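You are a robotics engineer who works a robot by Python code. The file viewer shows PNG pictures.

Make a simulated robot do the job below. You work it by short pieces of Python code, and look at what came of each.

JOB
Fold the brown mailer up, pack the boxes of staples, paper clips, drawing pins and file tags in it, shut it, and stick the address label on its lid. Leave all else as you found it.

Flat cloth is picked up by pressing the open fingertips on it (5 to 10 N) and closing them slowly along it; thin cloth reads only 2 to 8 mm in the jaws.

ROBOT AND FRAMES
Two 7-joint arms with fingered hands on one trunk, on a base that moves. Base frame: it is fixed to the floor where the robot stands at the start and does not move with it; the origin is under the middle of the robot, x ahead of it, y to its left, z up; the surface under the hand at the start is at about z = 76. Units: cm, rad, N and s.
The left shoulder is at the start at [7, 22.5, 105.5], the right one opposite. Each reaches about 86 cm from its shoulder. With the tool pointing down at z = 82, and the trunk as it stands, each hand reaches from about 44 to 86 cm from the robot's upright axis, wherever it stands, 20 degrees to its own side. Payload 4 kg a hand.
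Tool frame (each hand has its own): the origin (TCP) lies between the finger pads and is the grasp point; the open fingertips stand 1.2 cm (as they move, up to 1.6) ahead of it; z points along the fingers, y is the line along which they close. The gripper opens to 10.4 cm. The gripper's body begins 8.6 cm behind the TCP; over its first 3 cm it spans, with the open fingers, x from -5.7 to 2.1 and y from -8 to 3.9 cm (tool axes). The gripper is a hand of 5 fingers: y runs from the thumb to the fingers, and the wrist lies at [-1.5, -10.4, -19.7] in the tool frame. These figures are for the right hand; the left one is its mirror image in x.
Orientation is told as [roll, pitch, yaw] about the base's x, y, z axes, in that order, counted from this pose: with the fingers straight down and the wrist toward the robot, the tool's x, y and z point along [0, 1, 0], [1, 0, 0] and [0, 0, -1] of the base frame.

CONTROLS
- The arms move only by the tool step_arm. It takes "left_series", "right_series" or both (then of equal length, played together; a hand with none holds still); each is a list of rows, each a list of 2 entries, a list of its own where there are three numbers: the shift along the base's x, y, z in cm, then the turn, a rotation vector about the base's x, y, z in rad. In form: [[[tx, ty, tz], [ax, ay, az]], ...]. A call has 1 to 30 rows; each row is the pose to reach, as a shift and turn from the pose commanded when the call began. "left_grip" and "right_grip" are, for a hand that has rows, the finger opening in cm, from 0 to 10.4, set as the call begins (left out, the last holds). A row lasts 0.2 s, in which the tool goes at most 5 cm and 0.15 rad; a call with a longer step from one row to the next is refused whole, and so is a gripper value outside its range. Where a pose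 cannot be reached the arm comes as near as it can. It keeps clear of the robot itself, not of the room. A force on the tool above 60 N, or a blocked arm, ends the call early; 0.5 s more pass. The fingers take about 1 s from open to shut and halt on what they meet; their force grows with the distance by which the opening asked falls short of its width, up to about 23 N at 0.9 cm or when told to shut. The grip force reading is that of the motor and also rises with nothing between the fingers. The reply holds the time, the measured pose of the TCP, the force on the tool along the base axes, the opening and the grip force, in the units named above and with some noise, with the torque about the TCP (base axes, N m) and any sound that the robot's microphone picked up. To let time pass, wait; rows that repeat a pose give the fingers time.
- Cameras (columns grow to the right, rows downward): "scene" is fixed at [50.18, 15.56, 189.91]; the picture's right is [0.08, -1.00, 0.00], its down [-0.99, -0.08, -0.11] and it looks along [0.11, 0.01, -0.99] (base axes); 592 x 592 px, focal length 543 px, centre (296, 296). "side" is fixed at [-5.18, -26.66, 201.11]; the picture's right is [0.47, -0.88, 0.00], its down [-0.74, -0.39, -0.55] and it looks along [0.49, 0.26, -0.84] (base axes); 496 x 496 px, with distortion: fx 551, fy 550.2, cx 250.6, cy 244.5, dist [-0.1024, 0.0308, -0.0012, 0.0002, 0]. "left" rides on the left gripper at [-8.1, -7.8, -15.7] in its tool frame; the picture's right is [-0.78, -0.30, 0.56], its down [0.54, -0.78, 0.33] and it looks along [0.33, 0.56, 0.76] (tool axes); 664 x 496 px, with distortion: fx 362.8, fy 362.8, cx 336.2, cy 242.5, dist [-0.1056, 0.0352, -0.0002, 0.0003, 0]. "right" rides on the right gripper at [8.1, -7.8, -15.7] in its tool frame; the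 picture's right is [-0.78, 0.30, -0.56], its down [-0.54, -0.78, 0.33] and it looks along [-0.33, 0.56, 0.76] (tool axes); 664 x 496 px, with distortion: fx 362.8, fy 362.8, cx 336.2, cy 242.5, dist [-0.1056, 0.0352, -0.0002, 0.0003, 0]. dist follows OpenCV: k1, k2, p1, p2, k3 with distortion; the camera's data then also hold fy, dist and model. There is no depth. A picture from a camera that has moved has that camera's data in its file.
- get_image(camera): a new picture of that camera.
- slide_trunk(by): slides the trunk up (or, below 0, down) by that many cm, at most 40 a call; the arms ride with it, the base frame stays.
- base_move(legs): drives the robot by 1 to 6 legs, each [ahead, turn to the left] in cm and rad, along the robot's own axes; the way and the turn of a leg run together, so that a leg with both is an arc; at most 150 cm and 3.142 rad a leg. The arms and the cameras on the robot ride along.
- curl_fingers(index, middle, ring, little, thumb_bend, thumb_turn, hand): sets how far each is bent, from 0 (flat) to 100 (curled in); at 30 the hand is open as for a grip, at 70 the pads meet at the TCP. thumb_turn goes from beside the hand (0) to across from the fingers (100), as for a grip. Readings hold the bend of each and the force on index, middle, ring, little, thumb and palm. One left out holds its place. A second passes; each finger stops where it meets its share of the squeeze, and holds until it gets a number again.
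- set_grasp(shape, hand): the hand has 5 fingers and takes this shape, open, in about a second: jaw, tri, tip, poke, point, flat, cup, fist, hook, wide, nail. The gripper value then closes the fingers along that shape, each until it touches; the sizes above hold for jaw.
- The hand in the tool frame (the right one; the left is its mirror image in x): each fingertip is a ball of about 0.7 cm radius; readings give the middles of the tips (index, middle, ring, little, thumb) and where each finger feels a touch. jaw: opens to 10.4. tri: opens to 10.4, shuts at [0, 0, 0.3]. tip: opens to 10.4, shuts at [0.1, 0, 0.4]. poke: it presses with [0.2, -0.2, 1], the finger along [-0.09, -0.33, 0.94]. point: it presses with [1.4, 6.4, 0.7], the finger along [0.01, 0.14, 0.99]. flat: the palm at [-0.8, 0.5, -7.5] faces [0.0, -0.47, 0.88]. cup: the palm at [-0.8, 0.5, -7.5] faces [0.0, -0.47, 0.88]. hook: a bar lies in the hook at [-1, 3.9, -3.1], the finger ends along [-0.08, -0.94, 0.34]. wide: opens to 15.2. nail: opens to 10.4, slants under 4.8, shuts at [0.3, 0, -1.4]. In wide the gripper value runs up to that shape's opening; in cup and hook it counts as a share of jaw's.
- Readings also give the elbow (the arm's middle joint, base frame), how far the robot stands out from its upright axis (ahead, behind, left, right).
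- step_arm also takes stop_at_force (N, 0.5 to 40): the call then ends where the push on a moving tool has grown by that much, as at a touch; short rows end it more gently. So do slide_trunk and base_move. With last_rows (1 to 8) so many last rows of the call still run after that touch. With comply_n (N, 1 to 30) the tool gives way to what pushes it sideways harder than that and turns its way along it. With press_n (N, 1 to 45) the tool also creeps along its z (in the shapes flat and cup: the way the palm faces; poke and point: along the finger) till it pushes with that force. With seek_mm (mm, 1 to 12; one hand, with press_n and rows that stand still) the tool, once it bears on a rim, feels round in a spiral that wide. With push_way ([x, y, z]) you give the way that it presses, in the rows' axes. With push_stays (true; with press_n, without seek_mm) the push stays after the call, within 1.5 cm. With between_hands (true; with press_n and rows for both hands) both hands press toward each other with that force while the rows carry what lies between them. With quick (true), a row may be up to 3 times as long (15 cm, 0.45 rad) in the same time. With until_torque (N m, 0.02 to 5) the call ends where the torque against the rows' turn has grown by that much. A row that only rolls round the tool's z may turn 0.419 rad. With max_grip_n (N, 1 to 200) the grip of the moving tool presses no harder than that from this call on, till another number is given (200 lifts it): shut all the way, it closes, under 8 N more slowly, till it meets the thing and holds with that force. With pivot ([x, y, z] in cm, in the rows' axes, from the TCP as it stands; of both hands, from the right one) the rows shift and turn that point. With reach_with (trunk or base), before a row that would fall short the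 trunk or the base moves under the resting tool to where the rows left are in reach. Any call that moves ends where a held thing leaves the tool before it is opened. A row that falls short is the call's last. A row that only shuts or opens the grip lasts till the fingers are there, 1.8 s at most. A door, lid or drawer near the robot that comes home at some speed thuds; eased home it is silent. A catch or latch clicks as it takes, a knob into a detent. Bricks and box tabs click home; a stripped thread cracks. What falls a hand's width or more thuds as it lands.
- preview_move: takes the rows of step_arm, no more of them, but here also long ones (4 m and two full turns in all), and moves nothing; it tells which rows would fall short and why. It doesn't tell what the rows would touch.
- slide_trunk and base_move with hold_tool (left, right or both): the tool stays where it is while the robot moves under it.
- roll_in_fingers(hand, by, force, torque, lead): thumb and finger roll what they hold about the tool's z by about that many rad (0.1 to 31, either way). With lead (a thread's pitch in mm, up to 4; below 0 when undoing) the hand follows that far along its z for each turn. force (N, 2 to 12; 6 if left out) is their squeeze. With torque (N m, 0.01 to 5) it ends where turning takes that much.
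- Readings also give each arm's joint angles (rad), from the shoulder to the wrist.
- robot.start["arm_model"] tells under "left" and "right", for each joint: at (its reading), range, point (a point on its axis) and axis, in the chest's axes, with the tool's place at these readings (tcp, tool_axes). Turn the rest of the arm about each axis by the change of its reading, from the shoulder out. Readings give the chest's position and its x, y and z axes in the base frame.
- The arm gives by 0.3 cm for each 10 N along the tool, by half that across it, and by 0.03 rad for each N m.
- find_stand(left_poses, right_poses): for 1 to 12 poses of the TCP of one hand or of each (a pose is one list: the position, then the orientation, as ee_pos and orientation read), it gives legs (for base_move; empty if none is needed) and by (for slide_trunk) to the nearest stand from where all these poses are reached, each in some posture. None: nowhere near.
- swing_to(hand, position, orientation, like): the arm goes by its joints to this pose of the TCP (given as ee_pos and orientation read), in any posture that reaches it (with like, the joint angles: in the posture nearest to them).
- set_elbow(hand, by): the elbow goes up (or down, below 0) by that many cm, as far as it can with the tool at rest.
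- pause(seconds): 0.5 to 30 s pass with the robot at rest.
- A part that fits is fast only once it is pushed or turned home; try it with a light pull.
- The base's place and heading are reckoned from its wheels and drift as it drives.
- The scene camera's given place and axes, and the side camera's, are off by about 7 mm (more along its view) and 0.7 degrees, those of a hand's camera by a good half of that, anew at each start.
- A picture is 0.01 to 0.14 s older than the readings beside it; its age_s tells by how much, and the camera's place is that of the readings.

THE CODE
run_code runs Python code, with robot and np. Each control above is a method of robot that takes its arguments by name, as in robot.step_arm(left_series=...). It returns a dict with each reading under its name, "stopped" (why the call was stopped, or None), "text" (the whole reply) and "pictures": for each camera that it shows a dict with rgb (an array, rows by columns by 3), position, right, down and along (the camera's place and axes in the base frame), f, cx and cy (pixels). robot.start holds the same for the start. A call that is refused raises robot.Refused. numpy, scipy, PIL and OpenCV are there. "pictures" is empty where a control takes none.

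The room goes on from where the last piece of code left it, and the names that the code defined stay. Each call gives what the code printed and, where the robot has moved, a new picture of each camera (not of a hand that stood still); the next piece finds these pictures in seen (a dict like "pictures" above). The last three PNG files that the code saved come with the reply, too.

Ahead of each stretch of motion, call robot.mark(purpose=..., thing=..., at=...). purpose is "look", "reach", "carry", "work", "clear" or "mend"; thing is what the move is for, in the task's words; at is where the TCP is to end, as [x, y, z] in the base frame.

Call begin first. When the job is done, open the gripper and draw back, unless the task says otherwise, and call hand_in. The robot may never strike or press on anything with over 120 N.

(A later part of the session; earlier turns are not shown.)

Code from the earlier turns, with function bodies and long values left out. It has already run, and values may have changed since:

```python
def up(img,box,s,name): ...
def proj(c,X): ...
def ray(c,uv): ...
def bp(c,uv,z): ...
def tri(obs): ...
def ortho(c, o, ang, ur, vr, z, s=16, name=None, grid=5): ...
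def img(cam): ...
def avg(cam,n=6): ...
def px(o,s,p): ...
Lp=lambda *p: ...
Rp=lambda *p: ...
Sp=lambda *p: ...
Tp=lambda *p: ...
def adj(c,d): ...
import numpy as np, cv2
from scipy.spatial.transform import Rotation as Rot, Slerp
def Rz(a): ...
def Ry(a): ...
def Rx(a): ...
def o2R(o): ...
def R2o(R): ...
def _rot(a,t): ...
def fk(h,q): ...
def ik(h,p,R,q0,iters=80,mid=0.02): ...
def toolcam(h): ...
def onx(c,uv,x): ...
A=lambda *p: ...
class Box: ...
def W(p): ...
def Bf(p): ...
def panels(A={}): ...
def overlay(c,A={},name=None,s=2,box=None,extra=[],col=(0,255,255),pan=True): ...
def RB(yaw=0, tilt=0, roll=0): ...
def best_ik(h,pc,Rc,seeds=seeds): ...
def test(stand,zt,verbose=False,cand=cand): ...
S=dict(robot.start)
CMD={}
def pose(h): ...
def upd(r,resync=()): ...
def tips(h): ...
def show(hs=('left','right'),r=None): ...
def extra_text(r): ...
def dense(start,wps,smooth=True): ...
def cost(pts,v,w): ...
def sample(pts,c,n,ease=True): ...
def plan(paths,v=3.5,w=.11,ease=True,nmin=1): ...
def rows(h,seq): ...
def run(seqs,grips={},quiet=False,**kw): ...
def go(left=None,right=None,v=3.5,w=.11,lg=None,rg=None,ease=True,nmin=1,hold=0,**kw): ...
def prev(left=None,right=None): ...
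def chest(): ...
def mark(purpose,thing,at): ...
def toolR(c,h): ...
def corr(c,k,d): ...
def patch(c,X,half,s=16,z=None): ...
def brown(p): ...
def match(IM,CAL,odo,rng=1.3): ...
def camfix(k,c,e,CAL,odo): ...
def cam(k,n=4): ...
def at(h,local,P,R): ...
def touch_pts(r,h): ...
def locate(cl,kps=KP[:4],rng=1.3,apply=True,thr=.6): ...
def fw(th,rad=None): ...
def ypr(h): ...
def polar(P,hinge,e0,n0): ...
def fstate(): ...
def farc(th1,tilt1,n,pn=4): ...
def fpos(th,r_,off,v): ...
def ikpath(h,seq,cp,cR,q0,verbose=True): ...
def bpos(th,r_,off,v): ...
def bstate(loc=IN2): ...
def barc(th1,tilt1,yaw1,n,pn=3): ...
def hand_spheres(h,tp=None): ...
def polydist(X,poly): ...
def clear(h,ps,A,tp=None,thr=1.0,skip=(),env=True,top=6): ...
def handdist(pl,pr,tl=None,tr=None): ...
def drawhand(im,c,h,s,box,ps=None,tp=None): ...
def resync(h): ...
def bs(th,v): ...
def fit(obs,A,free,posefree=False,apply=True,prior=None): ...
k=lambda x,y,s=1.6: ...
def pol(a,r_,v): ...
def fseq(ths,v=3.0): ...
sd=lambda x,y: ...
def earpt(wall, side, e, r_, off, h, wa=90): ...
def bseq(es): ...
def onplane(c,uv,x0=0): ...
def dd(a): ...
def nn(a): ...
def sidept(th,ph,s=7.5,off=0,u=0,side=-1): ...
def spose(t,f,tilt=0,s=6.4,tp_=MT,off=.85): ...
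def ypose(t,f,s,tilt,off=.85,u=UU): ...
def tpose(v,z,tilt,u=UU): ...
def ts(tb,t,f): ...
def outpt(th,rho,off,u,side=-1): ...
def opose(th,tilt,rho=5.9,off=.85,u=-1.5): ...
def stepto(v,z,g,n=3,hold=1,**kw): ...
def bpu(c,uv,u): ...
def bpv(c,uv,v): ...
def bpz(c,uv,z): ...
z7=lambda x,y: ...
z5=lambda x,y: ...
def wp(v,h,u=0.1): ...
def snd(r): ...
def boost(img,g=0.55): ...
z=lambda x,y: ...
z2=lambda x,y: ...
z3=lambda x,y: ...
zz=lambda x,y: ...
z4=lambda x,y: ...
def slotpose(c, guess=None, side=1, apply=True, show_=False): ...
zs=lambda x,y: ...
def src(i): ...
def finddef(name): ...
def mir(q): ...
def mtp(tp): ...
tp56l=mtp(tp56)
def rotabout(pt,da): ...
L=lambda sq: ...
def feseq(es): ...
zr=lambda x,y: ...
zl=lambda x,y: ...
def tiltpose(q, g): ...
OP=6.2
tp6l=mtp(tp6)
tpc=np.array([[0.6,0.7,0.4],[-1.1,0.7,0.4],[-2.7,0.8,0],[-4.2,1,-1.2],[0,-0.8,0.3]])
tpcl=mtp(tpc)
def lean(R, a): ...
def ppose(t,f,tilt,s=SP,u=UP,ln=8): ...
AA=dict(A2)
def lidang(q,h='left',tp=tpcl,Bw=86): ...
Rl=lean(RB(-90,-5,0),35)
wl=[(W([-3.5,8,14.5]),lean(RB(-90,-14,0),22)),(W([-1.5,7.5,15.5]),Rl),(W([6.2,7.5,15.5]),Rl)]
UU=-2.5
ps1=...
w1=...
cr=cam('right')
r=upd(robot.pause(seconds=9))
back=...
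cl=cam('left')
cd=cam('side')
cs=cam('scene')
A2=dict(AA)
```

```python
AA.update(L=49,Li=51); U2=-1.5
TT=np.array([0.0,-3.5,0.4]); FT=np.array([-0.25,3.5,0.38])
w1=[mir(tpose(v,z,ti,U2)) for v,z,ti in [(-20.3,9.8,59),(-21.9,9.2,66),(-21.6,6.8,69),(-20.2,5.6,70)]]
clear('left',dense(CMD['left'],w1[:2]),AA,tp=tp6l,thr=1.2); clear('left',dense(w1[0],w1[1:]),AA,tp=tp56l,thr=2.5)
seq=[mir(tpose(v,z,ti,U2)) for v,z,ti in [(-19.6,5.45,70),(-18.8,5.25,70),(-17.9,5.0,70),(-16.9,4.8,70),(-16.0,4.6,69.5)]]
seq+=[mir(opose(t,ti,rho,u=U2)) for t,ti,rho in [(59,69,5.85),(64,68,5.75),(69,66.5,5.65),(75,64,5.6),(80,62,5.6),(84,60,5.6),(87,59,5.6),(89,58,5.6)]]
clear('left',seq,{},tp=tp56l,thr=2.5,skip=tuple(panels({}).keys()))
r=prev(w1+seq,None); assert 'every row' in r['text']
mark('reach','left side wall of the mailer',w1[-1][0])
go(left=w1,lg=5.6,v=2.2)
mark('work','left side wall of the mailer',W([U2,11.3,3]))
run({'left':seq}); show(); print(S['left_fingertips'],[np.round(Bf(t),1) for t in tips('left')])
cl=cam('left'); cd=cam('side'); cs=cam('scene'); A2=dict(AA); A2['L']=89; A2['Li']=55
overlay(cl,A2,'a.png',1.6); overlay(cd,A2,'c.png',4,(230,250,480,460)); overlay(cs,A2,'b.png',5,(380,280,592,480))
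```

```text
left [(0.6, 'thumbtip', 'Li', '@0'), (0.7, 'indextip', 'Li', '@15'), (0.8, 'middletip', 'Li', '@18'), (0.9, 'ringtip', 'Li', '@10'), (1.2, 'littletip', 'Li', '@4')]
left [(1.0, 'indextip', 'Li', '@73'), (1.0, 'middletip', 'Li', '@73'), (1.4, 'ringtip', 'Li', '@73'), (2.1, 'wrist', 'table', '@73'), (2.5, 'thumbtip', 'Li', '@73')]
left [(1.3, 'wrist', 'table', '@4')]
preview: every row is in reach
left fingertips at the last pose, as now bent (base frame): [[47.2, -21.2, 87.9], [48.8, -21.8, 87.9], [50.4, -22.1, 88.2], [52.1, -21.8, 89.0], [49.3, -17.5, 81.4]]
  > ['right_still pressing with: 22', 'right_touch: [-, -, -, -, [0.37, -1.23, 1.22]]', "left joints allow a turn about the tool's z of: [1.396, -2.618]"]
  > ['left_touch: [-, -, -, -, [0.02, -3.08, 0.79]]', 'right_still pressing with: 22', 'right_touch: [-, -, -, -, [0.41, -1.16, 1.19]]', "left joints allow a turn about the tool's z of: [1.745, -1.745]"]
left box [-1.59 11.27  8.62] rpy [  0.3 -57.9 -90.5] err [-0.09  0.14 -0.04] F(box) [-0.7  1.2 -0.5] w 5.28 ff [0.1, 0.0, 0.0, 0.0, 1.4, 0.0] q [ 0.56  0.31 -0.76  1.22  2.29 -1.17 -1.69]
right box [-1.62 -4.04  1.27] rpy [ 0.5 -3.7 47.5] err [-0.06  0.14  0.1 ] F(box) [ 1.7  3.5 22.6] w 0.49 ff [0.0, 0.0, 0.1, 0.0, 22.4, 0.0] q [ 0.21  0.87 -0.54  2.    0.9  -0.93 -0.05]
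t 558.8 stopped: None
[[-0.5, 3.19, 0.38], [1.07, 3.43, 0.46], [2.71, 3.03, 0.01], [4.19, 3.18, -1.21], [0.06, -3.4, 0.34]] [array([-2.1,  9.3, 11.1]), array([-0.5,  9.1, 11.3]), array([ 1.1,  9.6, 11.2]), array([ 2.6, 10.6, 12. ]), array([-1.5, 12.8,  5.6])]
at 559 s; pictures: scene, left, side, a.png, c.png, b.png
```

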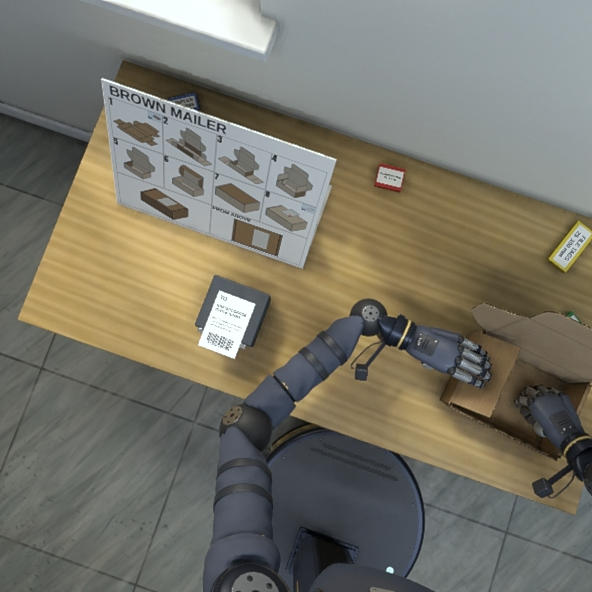

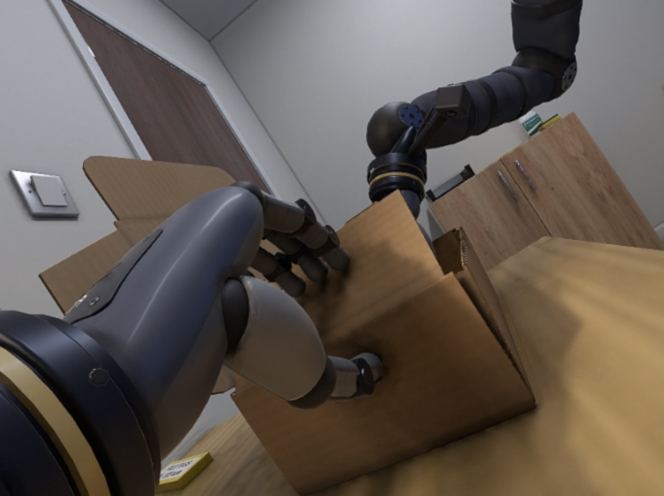

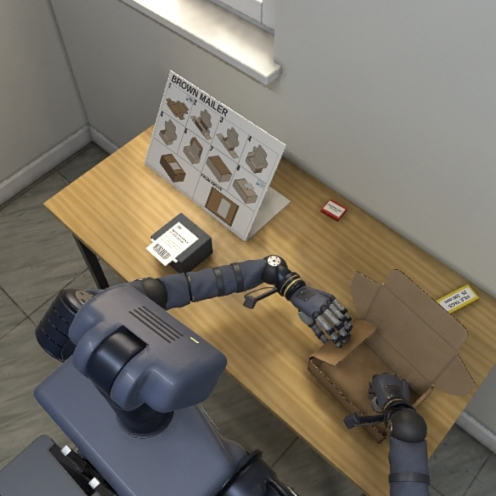

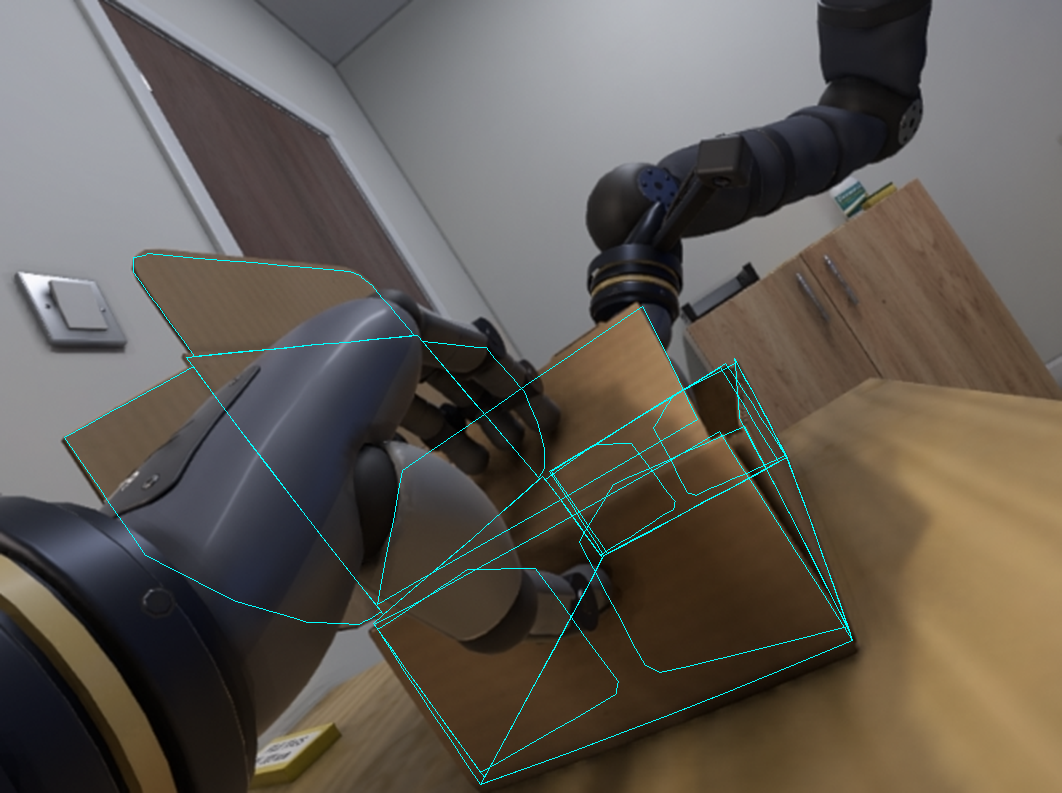

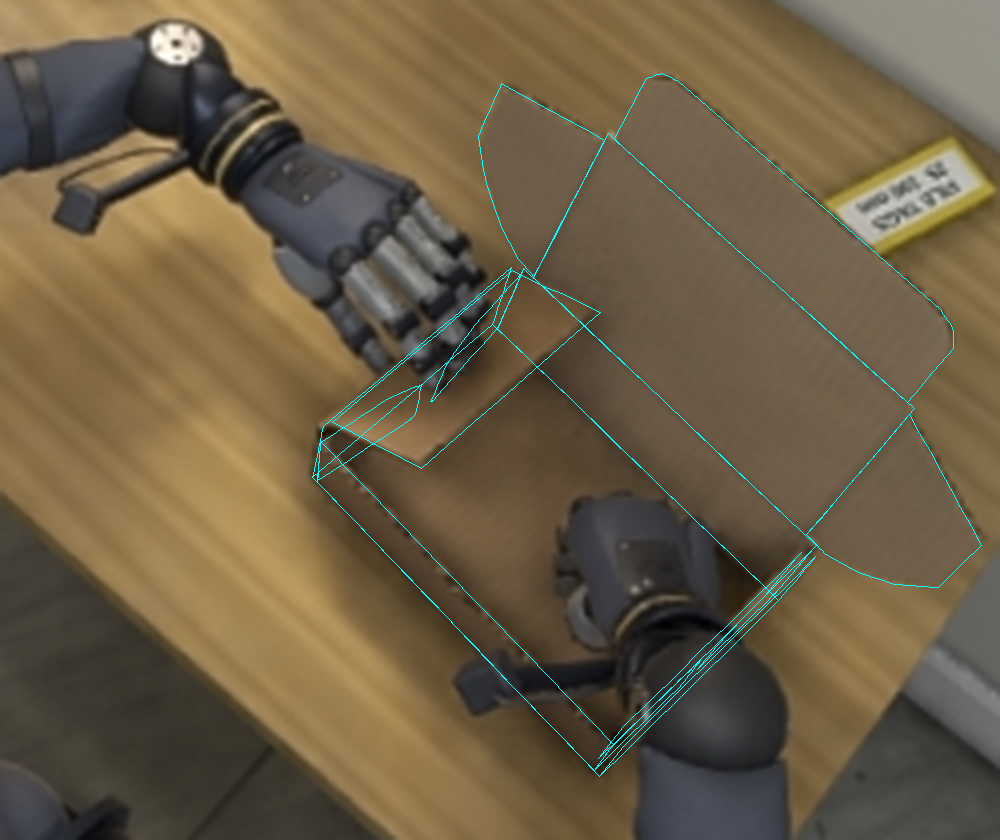

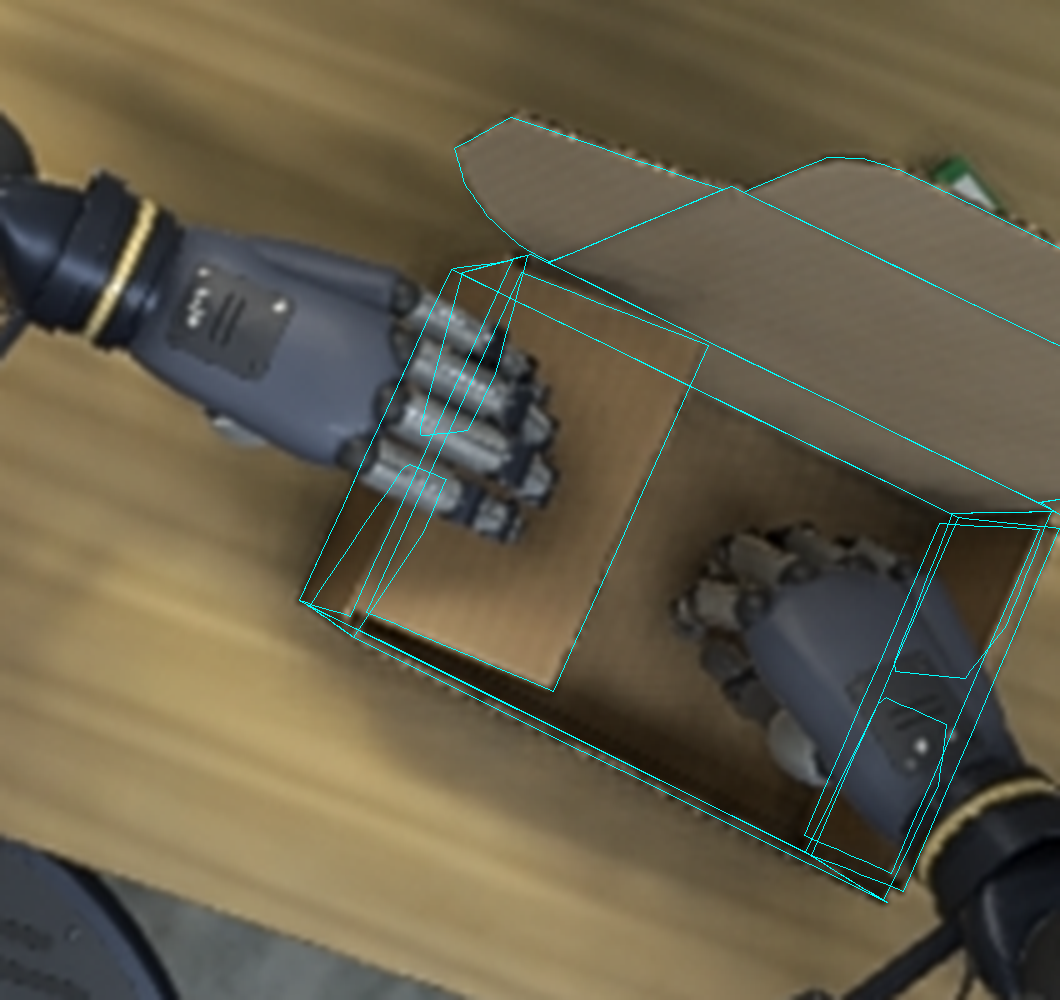

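```python
TT=np.array([0.0,-3.4,0.35])
seq=[mir(opose(90.3,ti,rho,u=U2)) for ti,rho in [(56,5.6),(52,5.6),(46,5.6),(40,5.6),(34,5.6),(28,5.6),(22,5.6),(17,5.55),(12,5.5),(8,5.45),(4,5.35),(1,5.2),(-1,5.1),(-2,5.0)]]
print(min(handdist(q,pose('right'),tp56l,tpc) for q in seq))
r=prev(seq,None); assert 'every row' in r['text']
run({'left':seq}); show(); print(S['left_fingertips'],[np.round(Bf(t),1) for t in tips('left')])
cl=cam('left'); cr=cam('right'); cs=cam('scene'); A2=dict(AA); A2['L']=90; A2['Li']=126
overlay(cl,A2,'a.png',1.6); overlay(cr,A2,'c.png',1.6); overlay(cs,A2,'b.png',5,(380,280,592,480))
```

```text
(3.1, 'middle', 'index')
preview: every row is in reach
left fingertips at the last pose, as now bent (base frame): [[46.1, -23.8, 80.8], [47.6, -24.6, 80.8], [49.3, -24.9, 81.2], [50.6, -25.6, 82.4], [49.1, -18.0, 81.2]]
  > ['left_touch: [-, [0.75, 3.57, 1.18], -, -, -]', 'right_still pressing with: 22', 'right_touch: [-, -, -, -, [0.37, -1.23, 1.24]]', "left joints allow a turn about the tool's z of: [1.745, -1.047]", 'stopped in row 3 (left hand): the held thing left the tool; the commanded pose is now the measured one']
left box [-1.56 10.84  8.5 ] rpy [  0.5 -54.7 -90.6] err [0. 0. 0.] F(box) [-0.7  0.7  0.4] w 5.77 ff [0.0, 0.5, 0.1, 0.1, 0.1, 0.0] q [ 0.58  0.32 -0.78  1.25  2.24 -1.14 -1.65]
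right box [-1.63 -4.05  1.27] rpy [ 0.5 -3.7 47.5] err [-0.06  0.13  0.1 ] F(box) [ 1.4  3.2 22.7] w 0.49 ff [0.0, 0.0, 0.0, 0.0, 22.1, 0.0] q [ 0.21  0.87 -0.54  2.    0.9  -0.93 -0.05]
t 559.9 stopped: stopped in row 3 (left hand): the held thing left the tool; the commanded pose is now the measured one
[[-0.61, 3.5, 0.43], [1.09, 3.68, 0.3], [2.75, 3.5, -0.06], [4.2, 3.7, -1.22], [0.02, -3.81, 0.31]] [array([-2.2,  8.5, 11.1]), array([-0.5,  8.5, 11.3]), array([ 1.2,  8.9, 11.4]), array([ 2.6,  9.7, 12.2]), array([-1.5, 12.8,  5.2])]
at 560 s; pictures: scene, left, side, a.png, c.png, b.png
```

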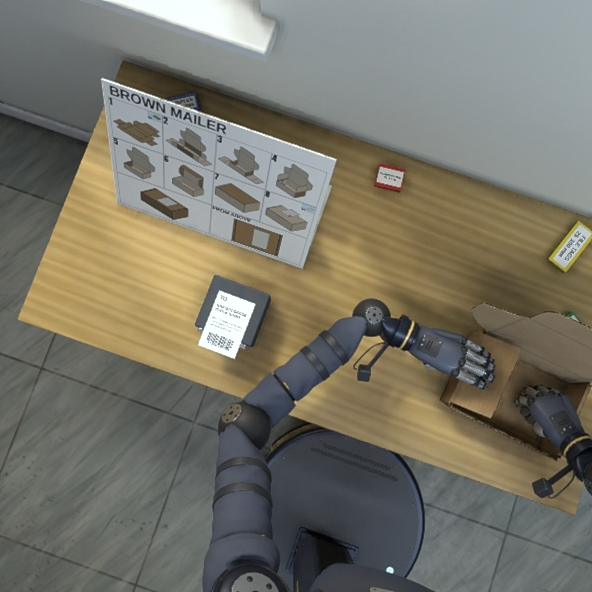

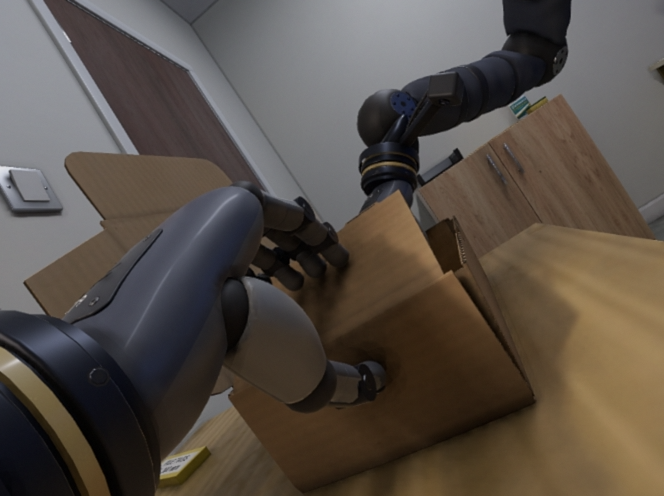

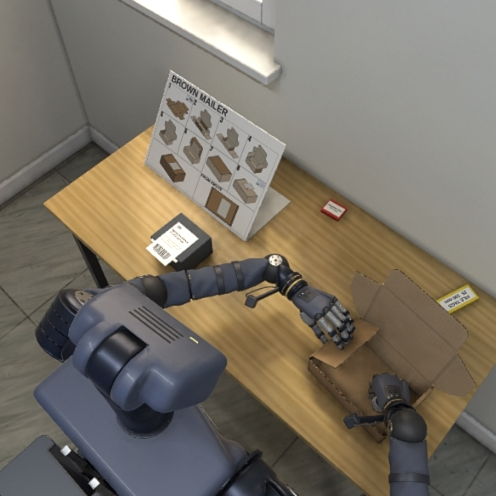

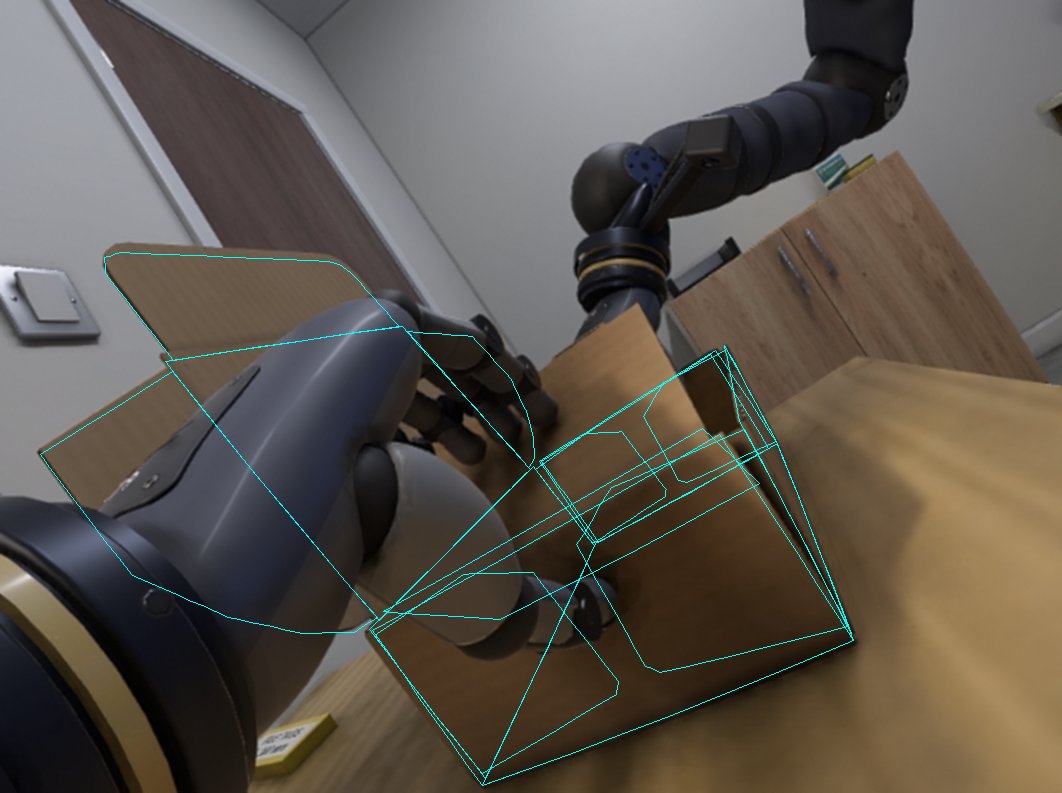

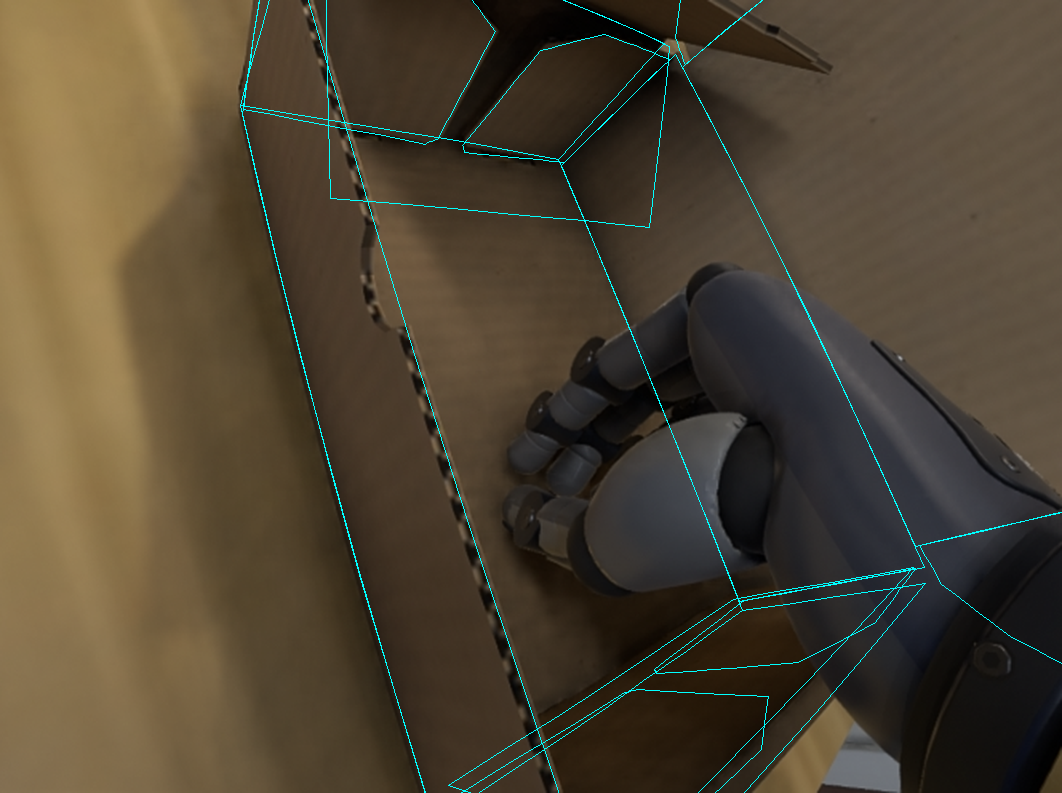

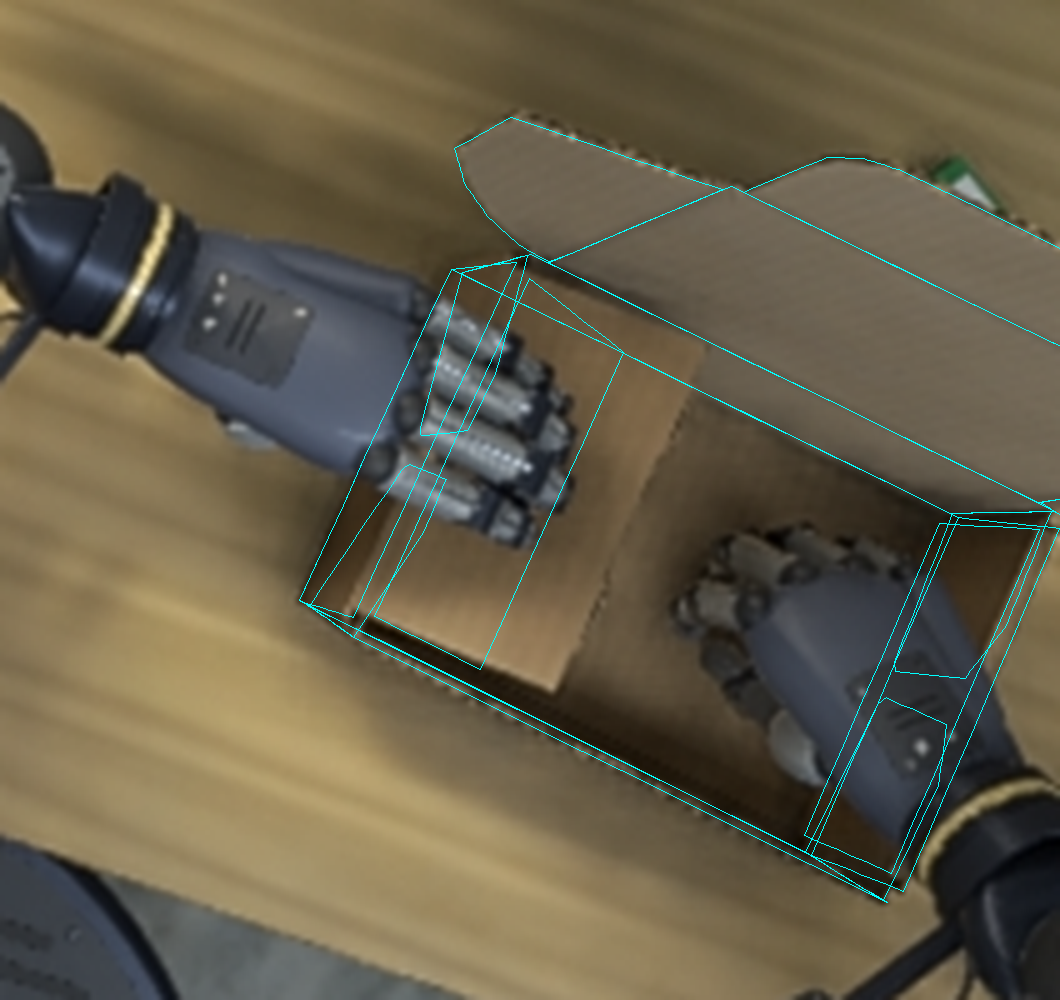

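```python
def runres(h,seq,grip=None,**kw):
    # run a path; if only a flickering touch ends the call, take it up where it stopped
    for tr in range(4):
        r=run({h:seq},{h:grip} if (grip is not None and tr==0) else {},**kw)
        if not (r['stopped'] and 'left the tool' in r['stopped']): return r
        p,R=pose(h); CMD[h]=(p,R)
        d=[np.linalg.norm(q[0]-p)+10*np.linalg.norm(Rot.from_matrix(q[1]@R.T).as_rotvec()) for q in seq]
        seq=seq[min(int(np.argmin(d))+1,len(seq)-1):]
    return r
TT=np.array([0.0,-3.7,0.33])
seq=[mir(opose(90.3,ti,rho,u=U2)) for ti,rho in [(52.5,5.45),(48,5.5),(42,5.55),(36,5.6),(30,5.6),(24,5.6),(18,5.55),(13,5.5),(8.5,5.45),(4.5,5.35),(1,5.2),(-1,5.1),(-2,5.0)]]
r=runres('left',seq); show(); print(S['left_fingertips'],[np.round(Bf(t),1) for t in tips('left')])
cl=cam('left'); cr=cam('right'); cs=cam('scene'); A2=dict(AA); A2['L']=90; A2['Li']=126
overlay(cl,A2,'a.png',1.6); overlay(cr,A2,'c.png',1.6); overlay(cs,A2,'b.png',5,(380,280,592,480))
```

```text
> ['left_touch: [-, [1.28, 3.46, 1.28], -, -, [0.01, -2.93, 0.28]]', 'right_still pressing with: 22', 'right_touch: [-, -, -, -, [0.28, -1.2, 1.2]]', "left joints allow a turn about the tool's z of: [1.571, -2.269]"]
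left box [-1.45  8.83  5.08] rpy [ -0.1   1.7 -89.8] err [ 0.05  0.02 -0.03] F(box) [0.6 0.4 2.6] w 5.58 ff [0.0, 1.6, 0.0, 0.0, 1.2, 0.0] q [ 1.09  0.27 -1.37  1.45  1.46 -1.06 -0.64]
right box [-1.65 -4.03  1.27] rpy [ 0.5 -3.7 47.5] err [-0.08  0.15  0.1 ] F(box) [ 0.7  3.2 23.6] w 0.5 ff [0.0, 0.1, 0.0, 0.0, 23.8, 0.1] q [ 0.21  0.87 -0.54  1.99  0.89 -0.93 -0.05]
t 562.9 stopped: None
[[-0.61, 3.5, 0.43], [1.02, 3.46, 0.39], [2.75, 3.5, -0.06], [4.2, 3.7, -1.22], [-0.08, -3.65, 0.33]] [array([-2. ,  5.3,  4.5]), array([-0.4,  5.4,  4.6]), array([1.3, 5.3, 5. ]), array([2.8, 5.1, 6.2]), array([-1.5, 12.5,  4.9])]
at 563 s; pictures: scene, left, side, a.png, c.png, b.png
```

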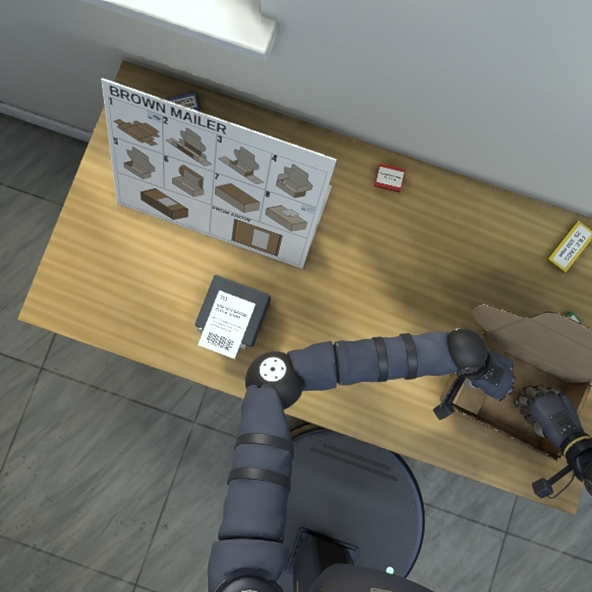

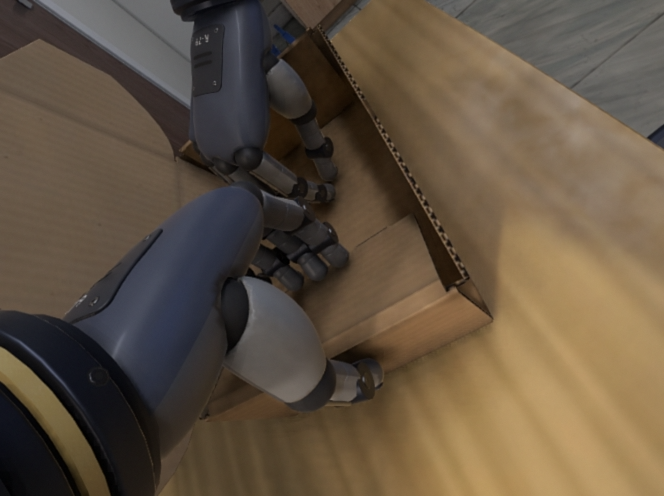

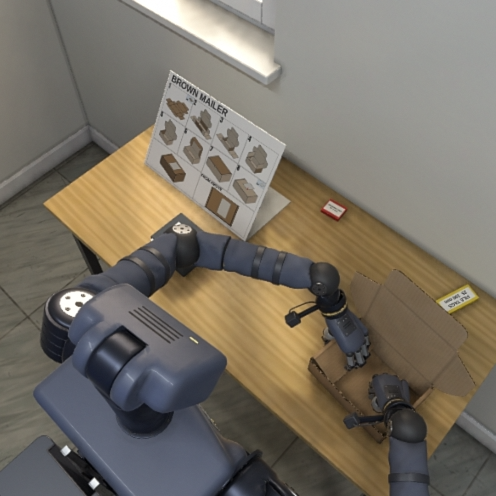

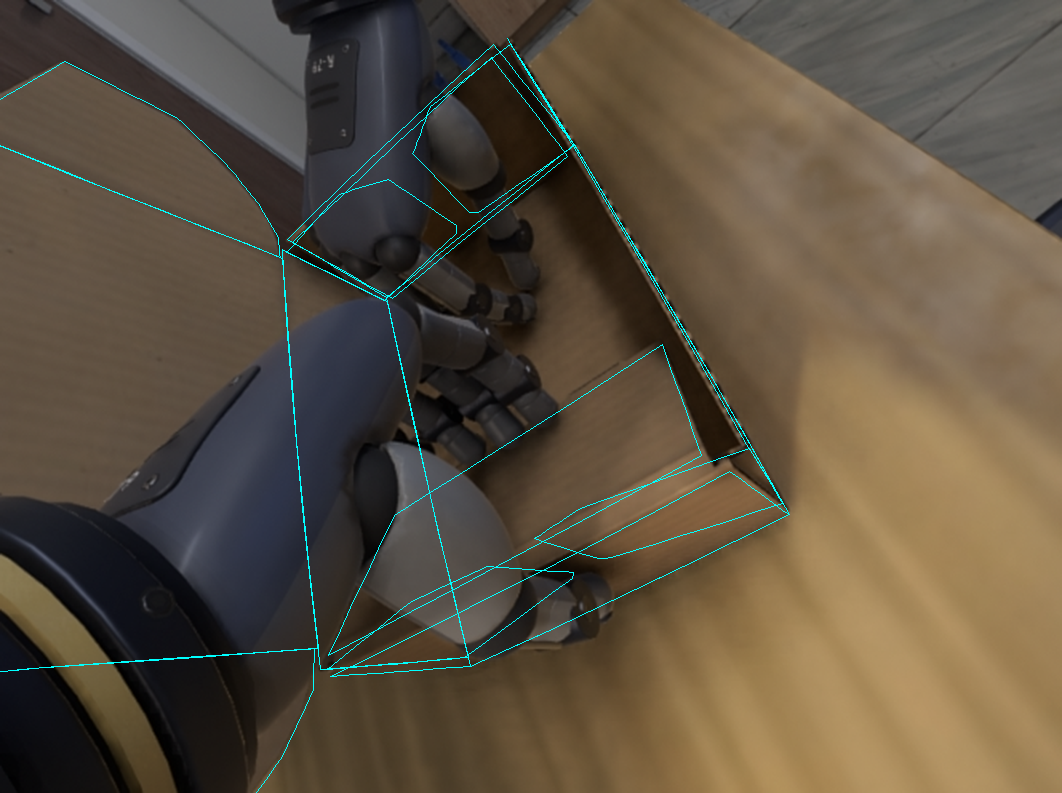

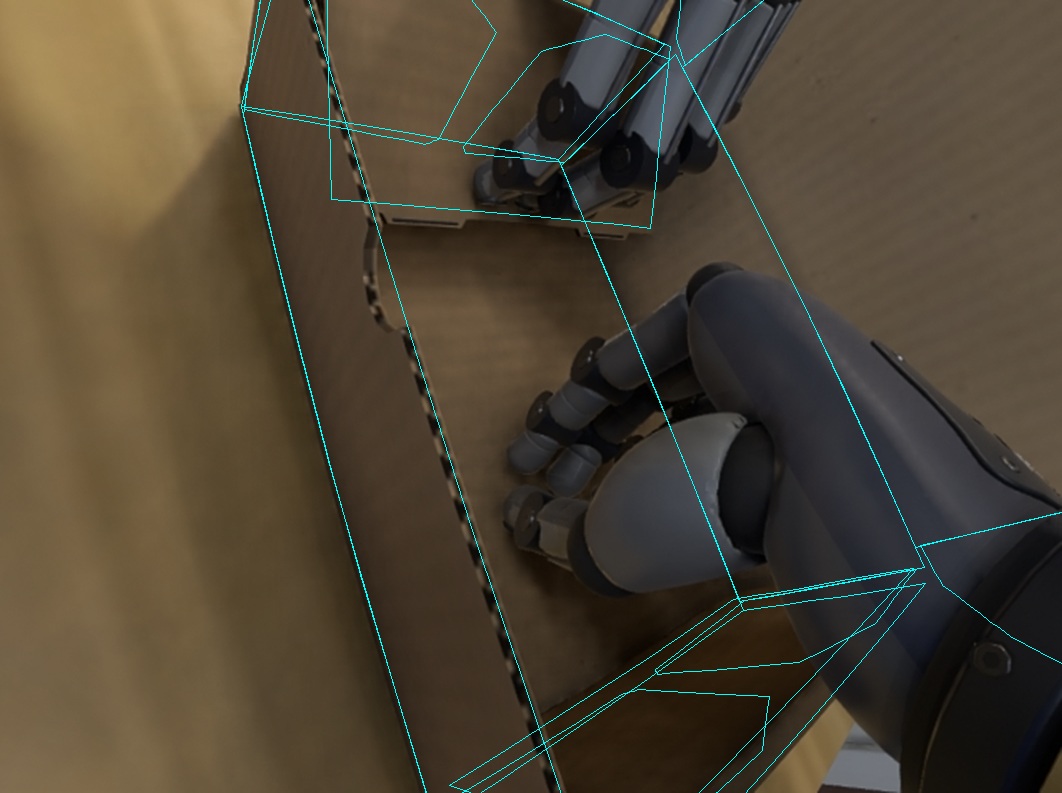

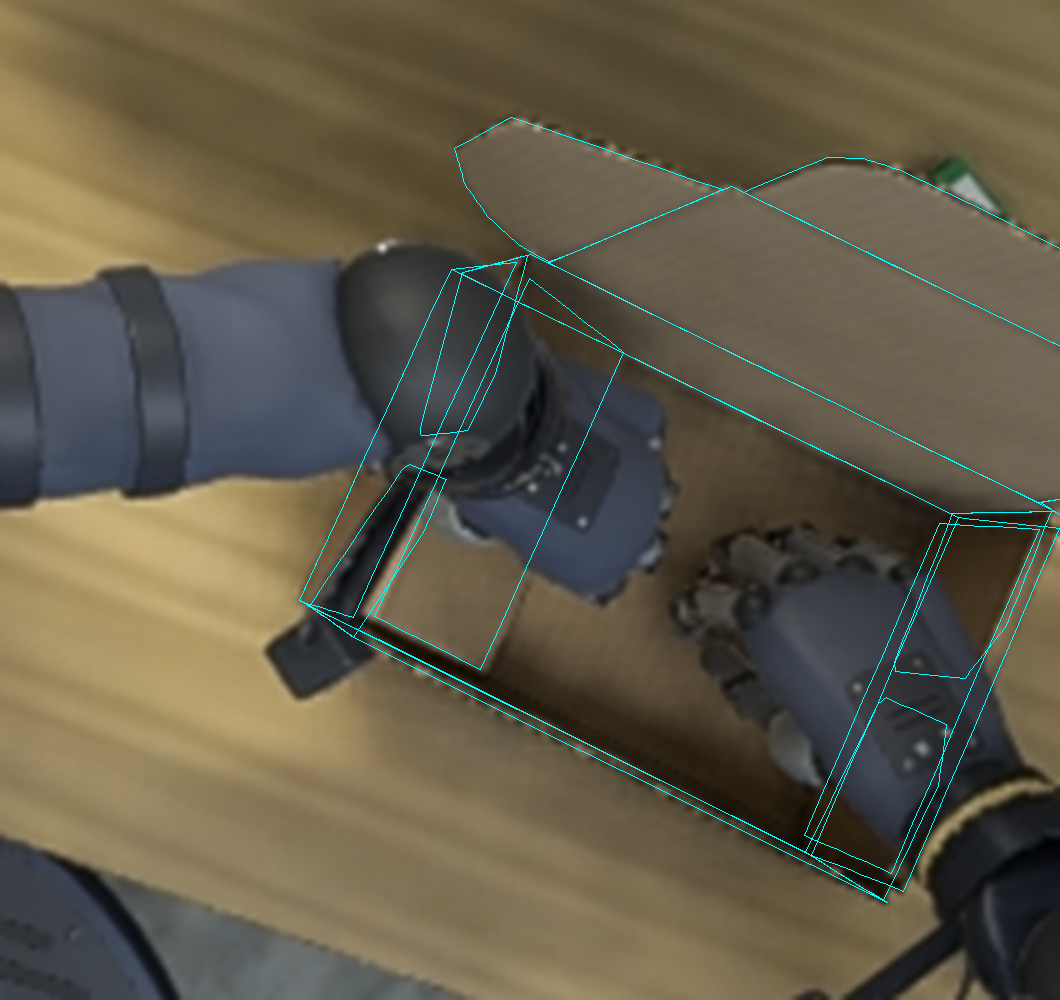

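```python
RvL=RB(-90,-1,0)
def stepL(v,z,g,hold=1,**kw):
    c=CMD['left']; tgt=W([U2,v,z])
    return runres('left',[(c[0]+(tgt-c[0])*f,RvL) for f in [0.6,0.9,1.0]+[1.0]*hold],g,**kw)
for v,z,g in [(9.5,4.1,4.4),(10.1,3.2,3.2),(10.65,2.4,2.1)]:
    r=stepL(v,z,g); show(); print(S['left_fingertips'])
    if r['stopped'] or np.linalg.norm(S['left_ft_force'])>12 or S['left_finger forces'][4]>9: break
cl=cam('left',8); cr=cam('right',8); A2['Ri']=180; A2['Li']=168
up(boost(cl['rgb'],0.75),(330,180,520,380),5,'a.png'); up(boost(cr['rgb'],0.6),(150,0,480,200),3.5,'b.png')
```

```text
> ['left_touch: [[-0.56, 2.27, 0.75], [1.27, 2.51, 0.92], [2.6, 2.11, 0.52], -, [-0.02, -2.44, 0.29]]', 'right_still pressing with: 22', 'right_touch: [-, -, -, -, [0.48, -1.22, 1.11]]', "left joints allow a turn about the tool's z of: [1.571, -2.269]"]
left box [-1.37  9.34  4.24] rpy [ -0.3   0.9 -89.7] err [ 0.13 -0.16  0.14] F(box) [-1.2  1.8  1.7] w 4.38 ff [1.8, 0.3, 0.4, 0.0, 4.7, 0.1] q [ 1.07  0.28 -1.36  1.44  1.47 -1.04 -0.68]
right box [-1.62 -4.05  1.28] rpy [ 0.5 -3.7 47.5] err [-0.05  0.13  0.11] F(box) [ 0.8  3.2 21.9] w 0.46 ff [0.0, 0.0, 0.1, 0.0, 22.2, 0.0] q [ 0.21  0.87 -0.54  1.99  0.9  -0.93 -0.06]
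t 564.2 stopped: None
[[-0.6, 2.7, 0.42], [1.06, 2.92, 0.31], [2.68, 2.59, -0.01], [4.22, 2.75, -1.2], [0.02, -2.95, 0.27]]
  > ['left_touch: [[-0.55, 1.37, 0.48], [1.05, 1.32, 0.61], -, -, [-0.01, -1.53, 0.27]]', 'right_still pressing with: 22', 'right_touch: [-, -, -, -, [0.42, -1.18, 1.06]]', "left joints allow a turn about the tool's z of: [1.745, -3.491]"]
left box [-1.43 10.49  3.45] rpy [ -0.1   1.1 -89.6] err [0.07 0.39 0.25] F(box) [-0.8  4.1  4.6] w 2.98 ff [1.5, 0.4, 0.0, 0.0, 5.9, 0.0] q [ 1.05  0.3  -1.36  1.44  1.47 -1.04 -0.7 ]
right box [-1.6  -4.05  1.22] rpy [ 0.5 -3.4 47.5] err [-0.04  0.12  0.05] F(box) [ 1.2  3.5 20.2] w 0.71 ff [0.0, 0.0, 0.1, 0.1, 20.3, 0.1] q [ 0.21  0.87 -0.54  1.99  0.9  -0.93 -0.06]
t 565.5 stopped: None
[[-0.59, 1.84, 0.23], [1.14, 1.92, 0.31], [2.7, 1.9, 0.06], [4.27, 2.05, -1.2], [0.01, -2.07, 0.21]]
  > ['left_touch: [[-0.63, 1.07, 0.4], [1.15, 1.23, 0.41], [2.68, 1.13, 0.12], -, [0.01, -1.19, 0.21]]', 'right_still pressing with: 22', 'right_touch: [-, -, -, -, [0.28, -1.19, 1.17]]', "left joints allow a turn about the tool's z of: [1.745, -3.491]"]
left box [-1.34 10.67  2.91] rpy [  0.1   0.8 -89.7] err [0.16 0.02 0.51] F(box) [-1.1  3.9 11. ] w 2.41 ff [5.2, 1.4, 0.8, 0.0, 10.7, 0.1] q [ 1.04  0.31 -1.36  1.43  1.47 -1.03 -0.72]
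right box [-1.61 -3.88  1.2 ] rpy [ 0.5 -3.6 47.5] err [-0.04  0.3   0.03] F(box) [ 0.6  3.  22.9] w 0.35 ff [0.0, 0.1, 0.1, 0.0, 23.4, 0.1] q [ 0.21  0.87 -0.54  1.99  0.9  -0.93 -0.06]
t 566.8 stopped: None
[[-0.58, 1.56, 0.32], [1.09, 1.7, 0.3], [2.68, 1.57, 0.09], [4.2, 1.79, -1.19], [-0.02, -1.74, 0.19]]
at 567 s; pictures: scene, left, side, a.png, b.png
```

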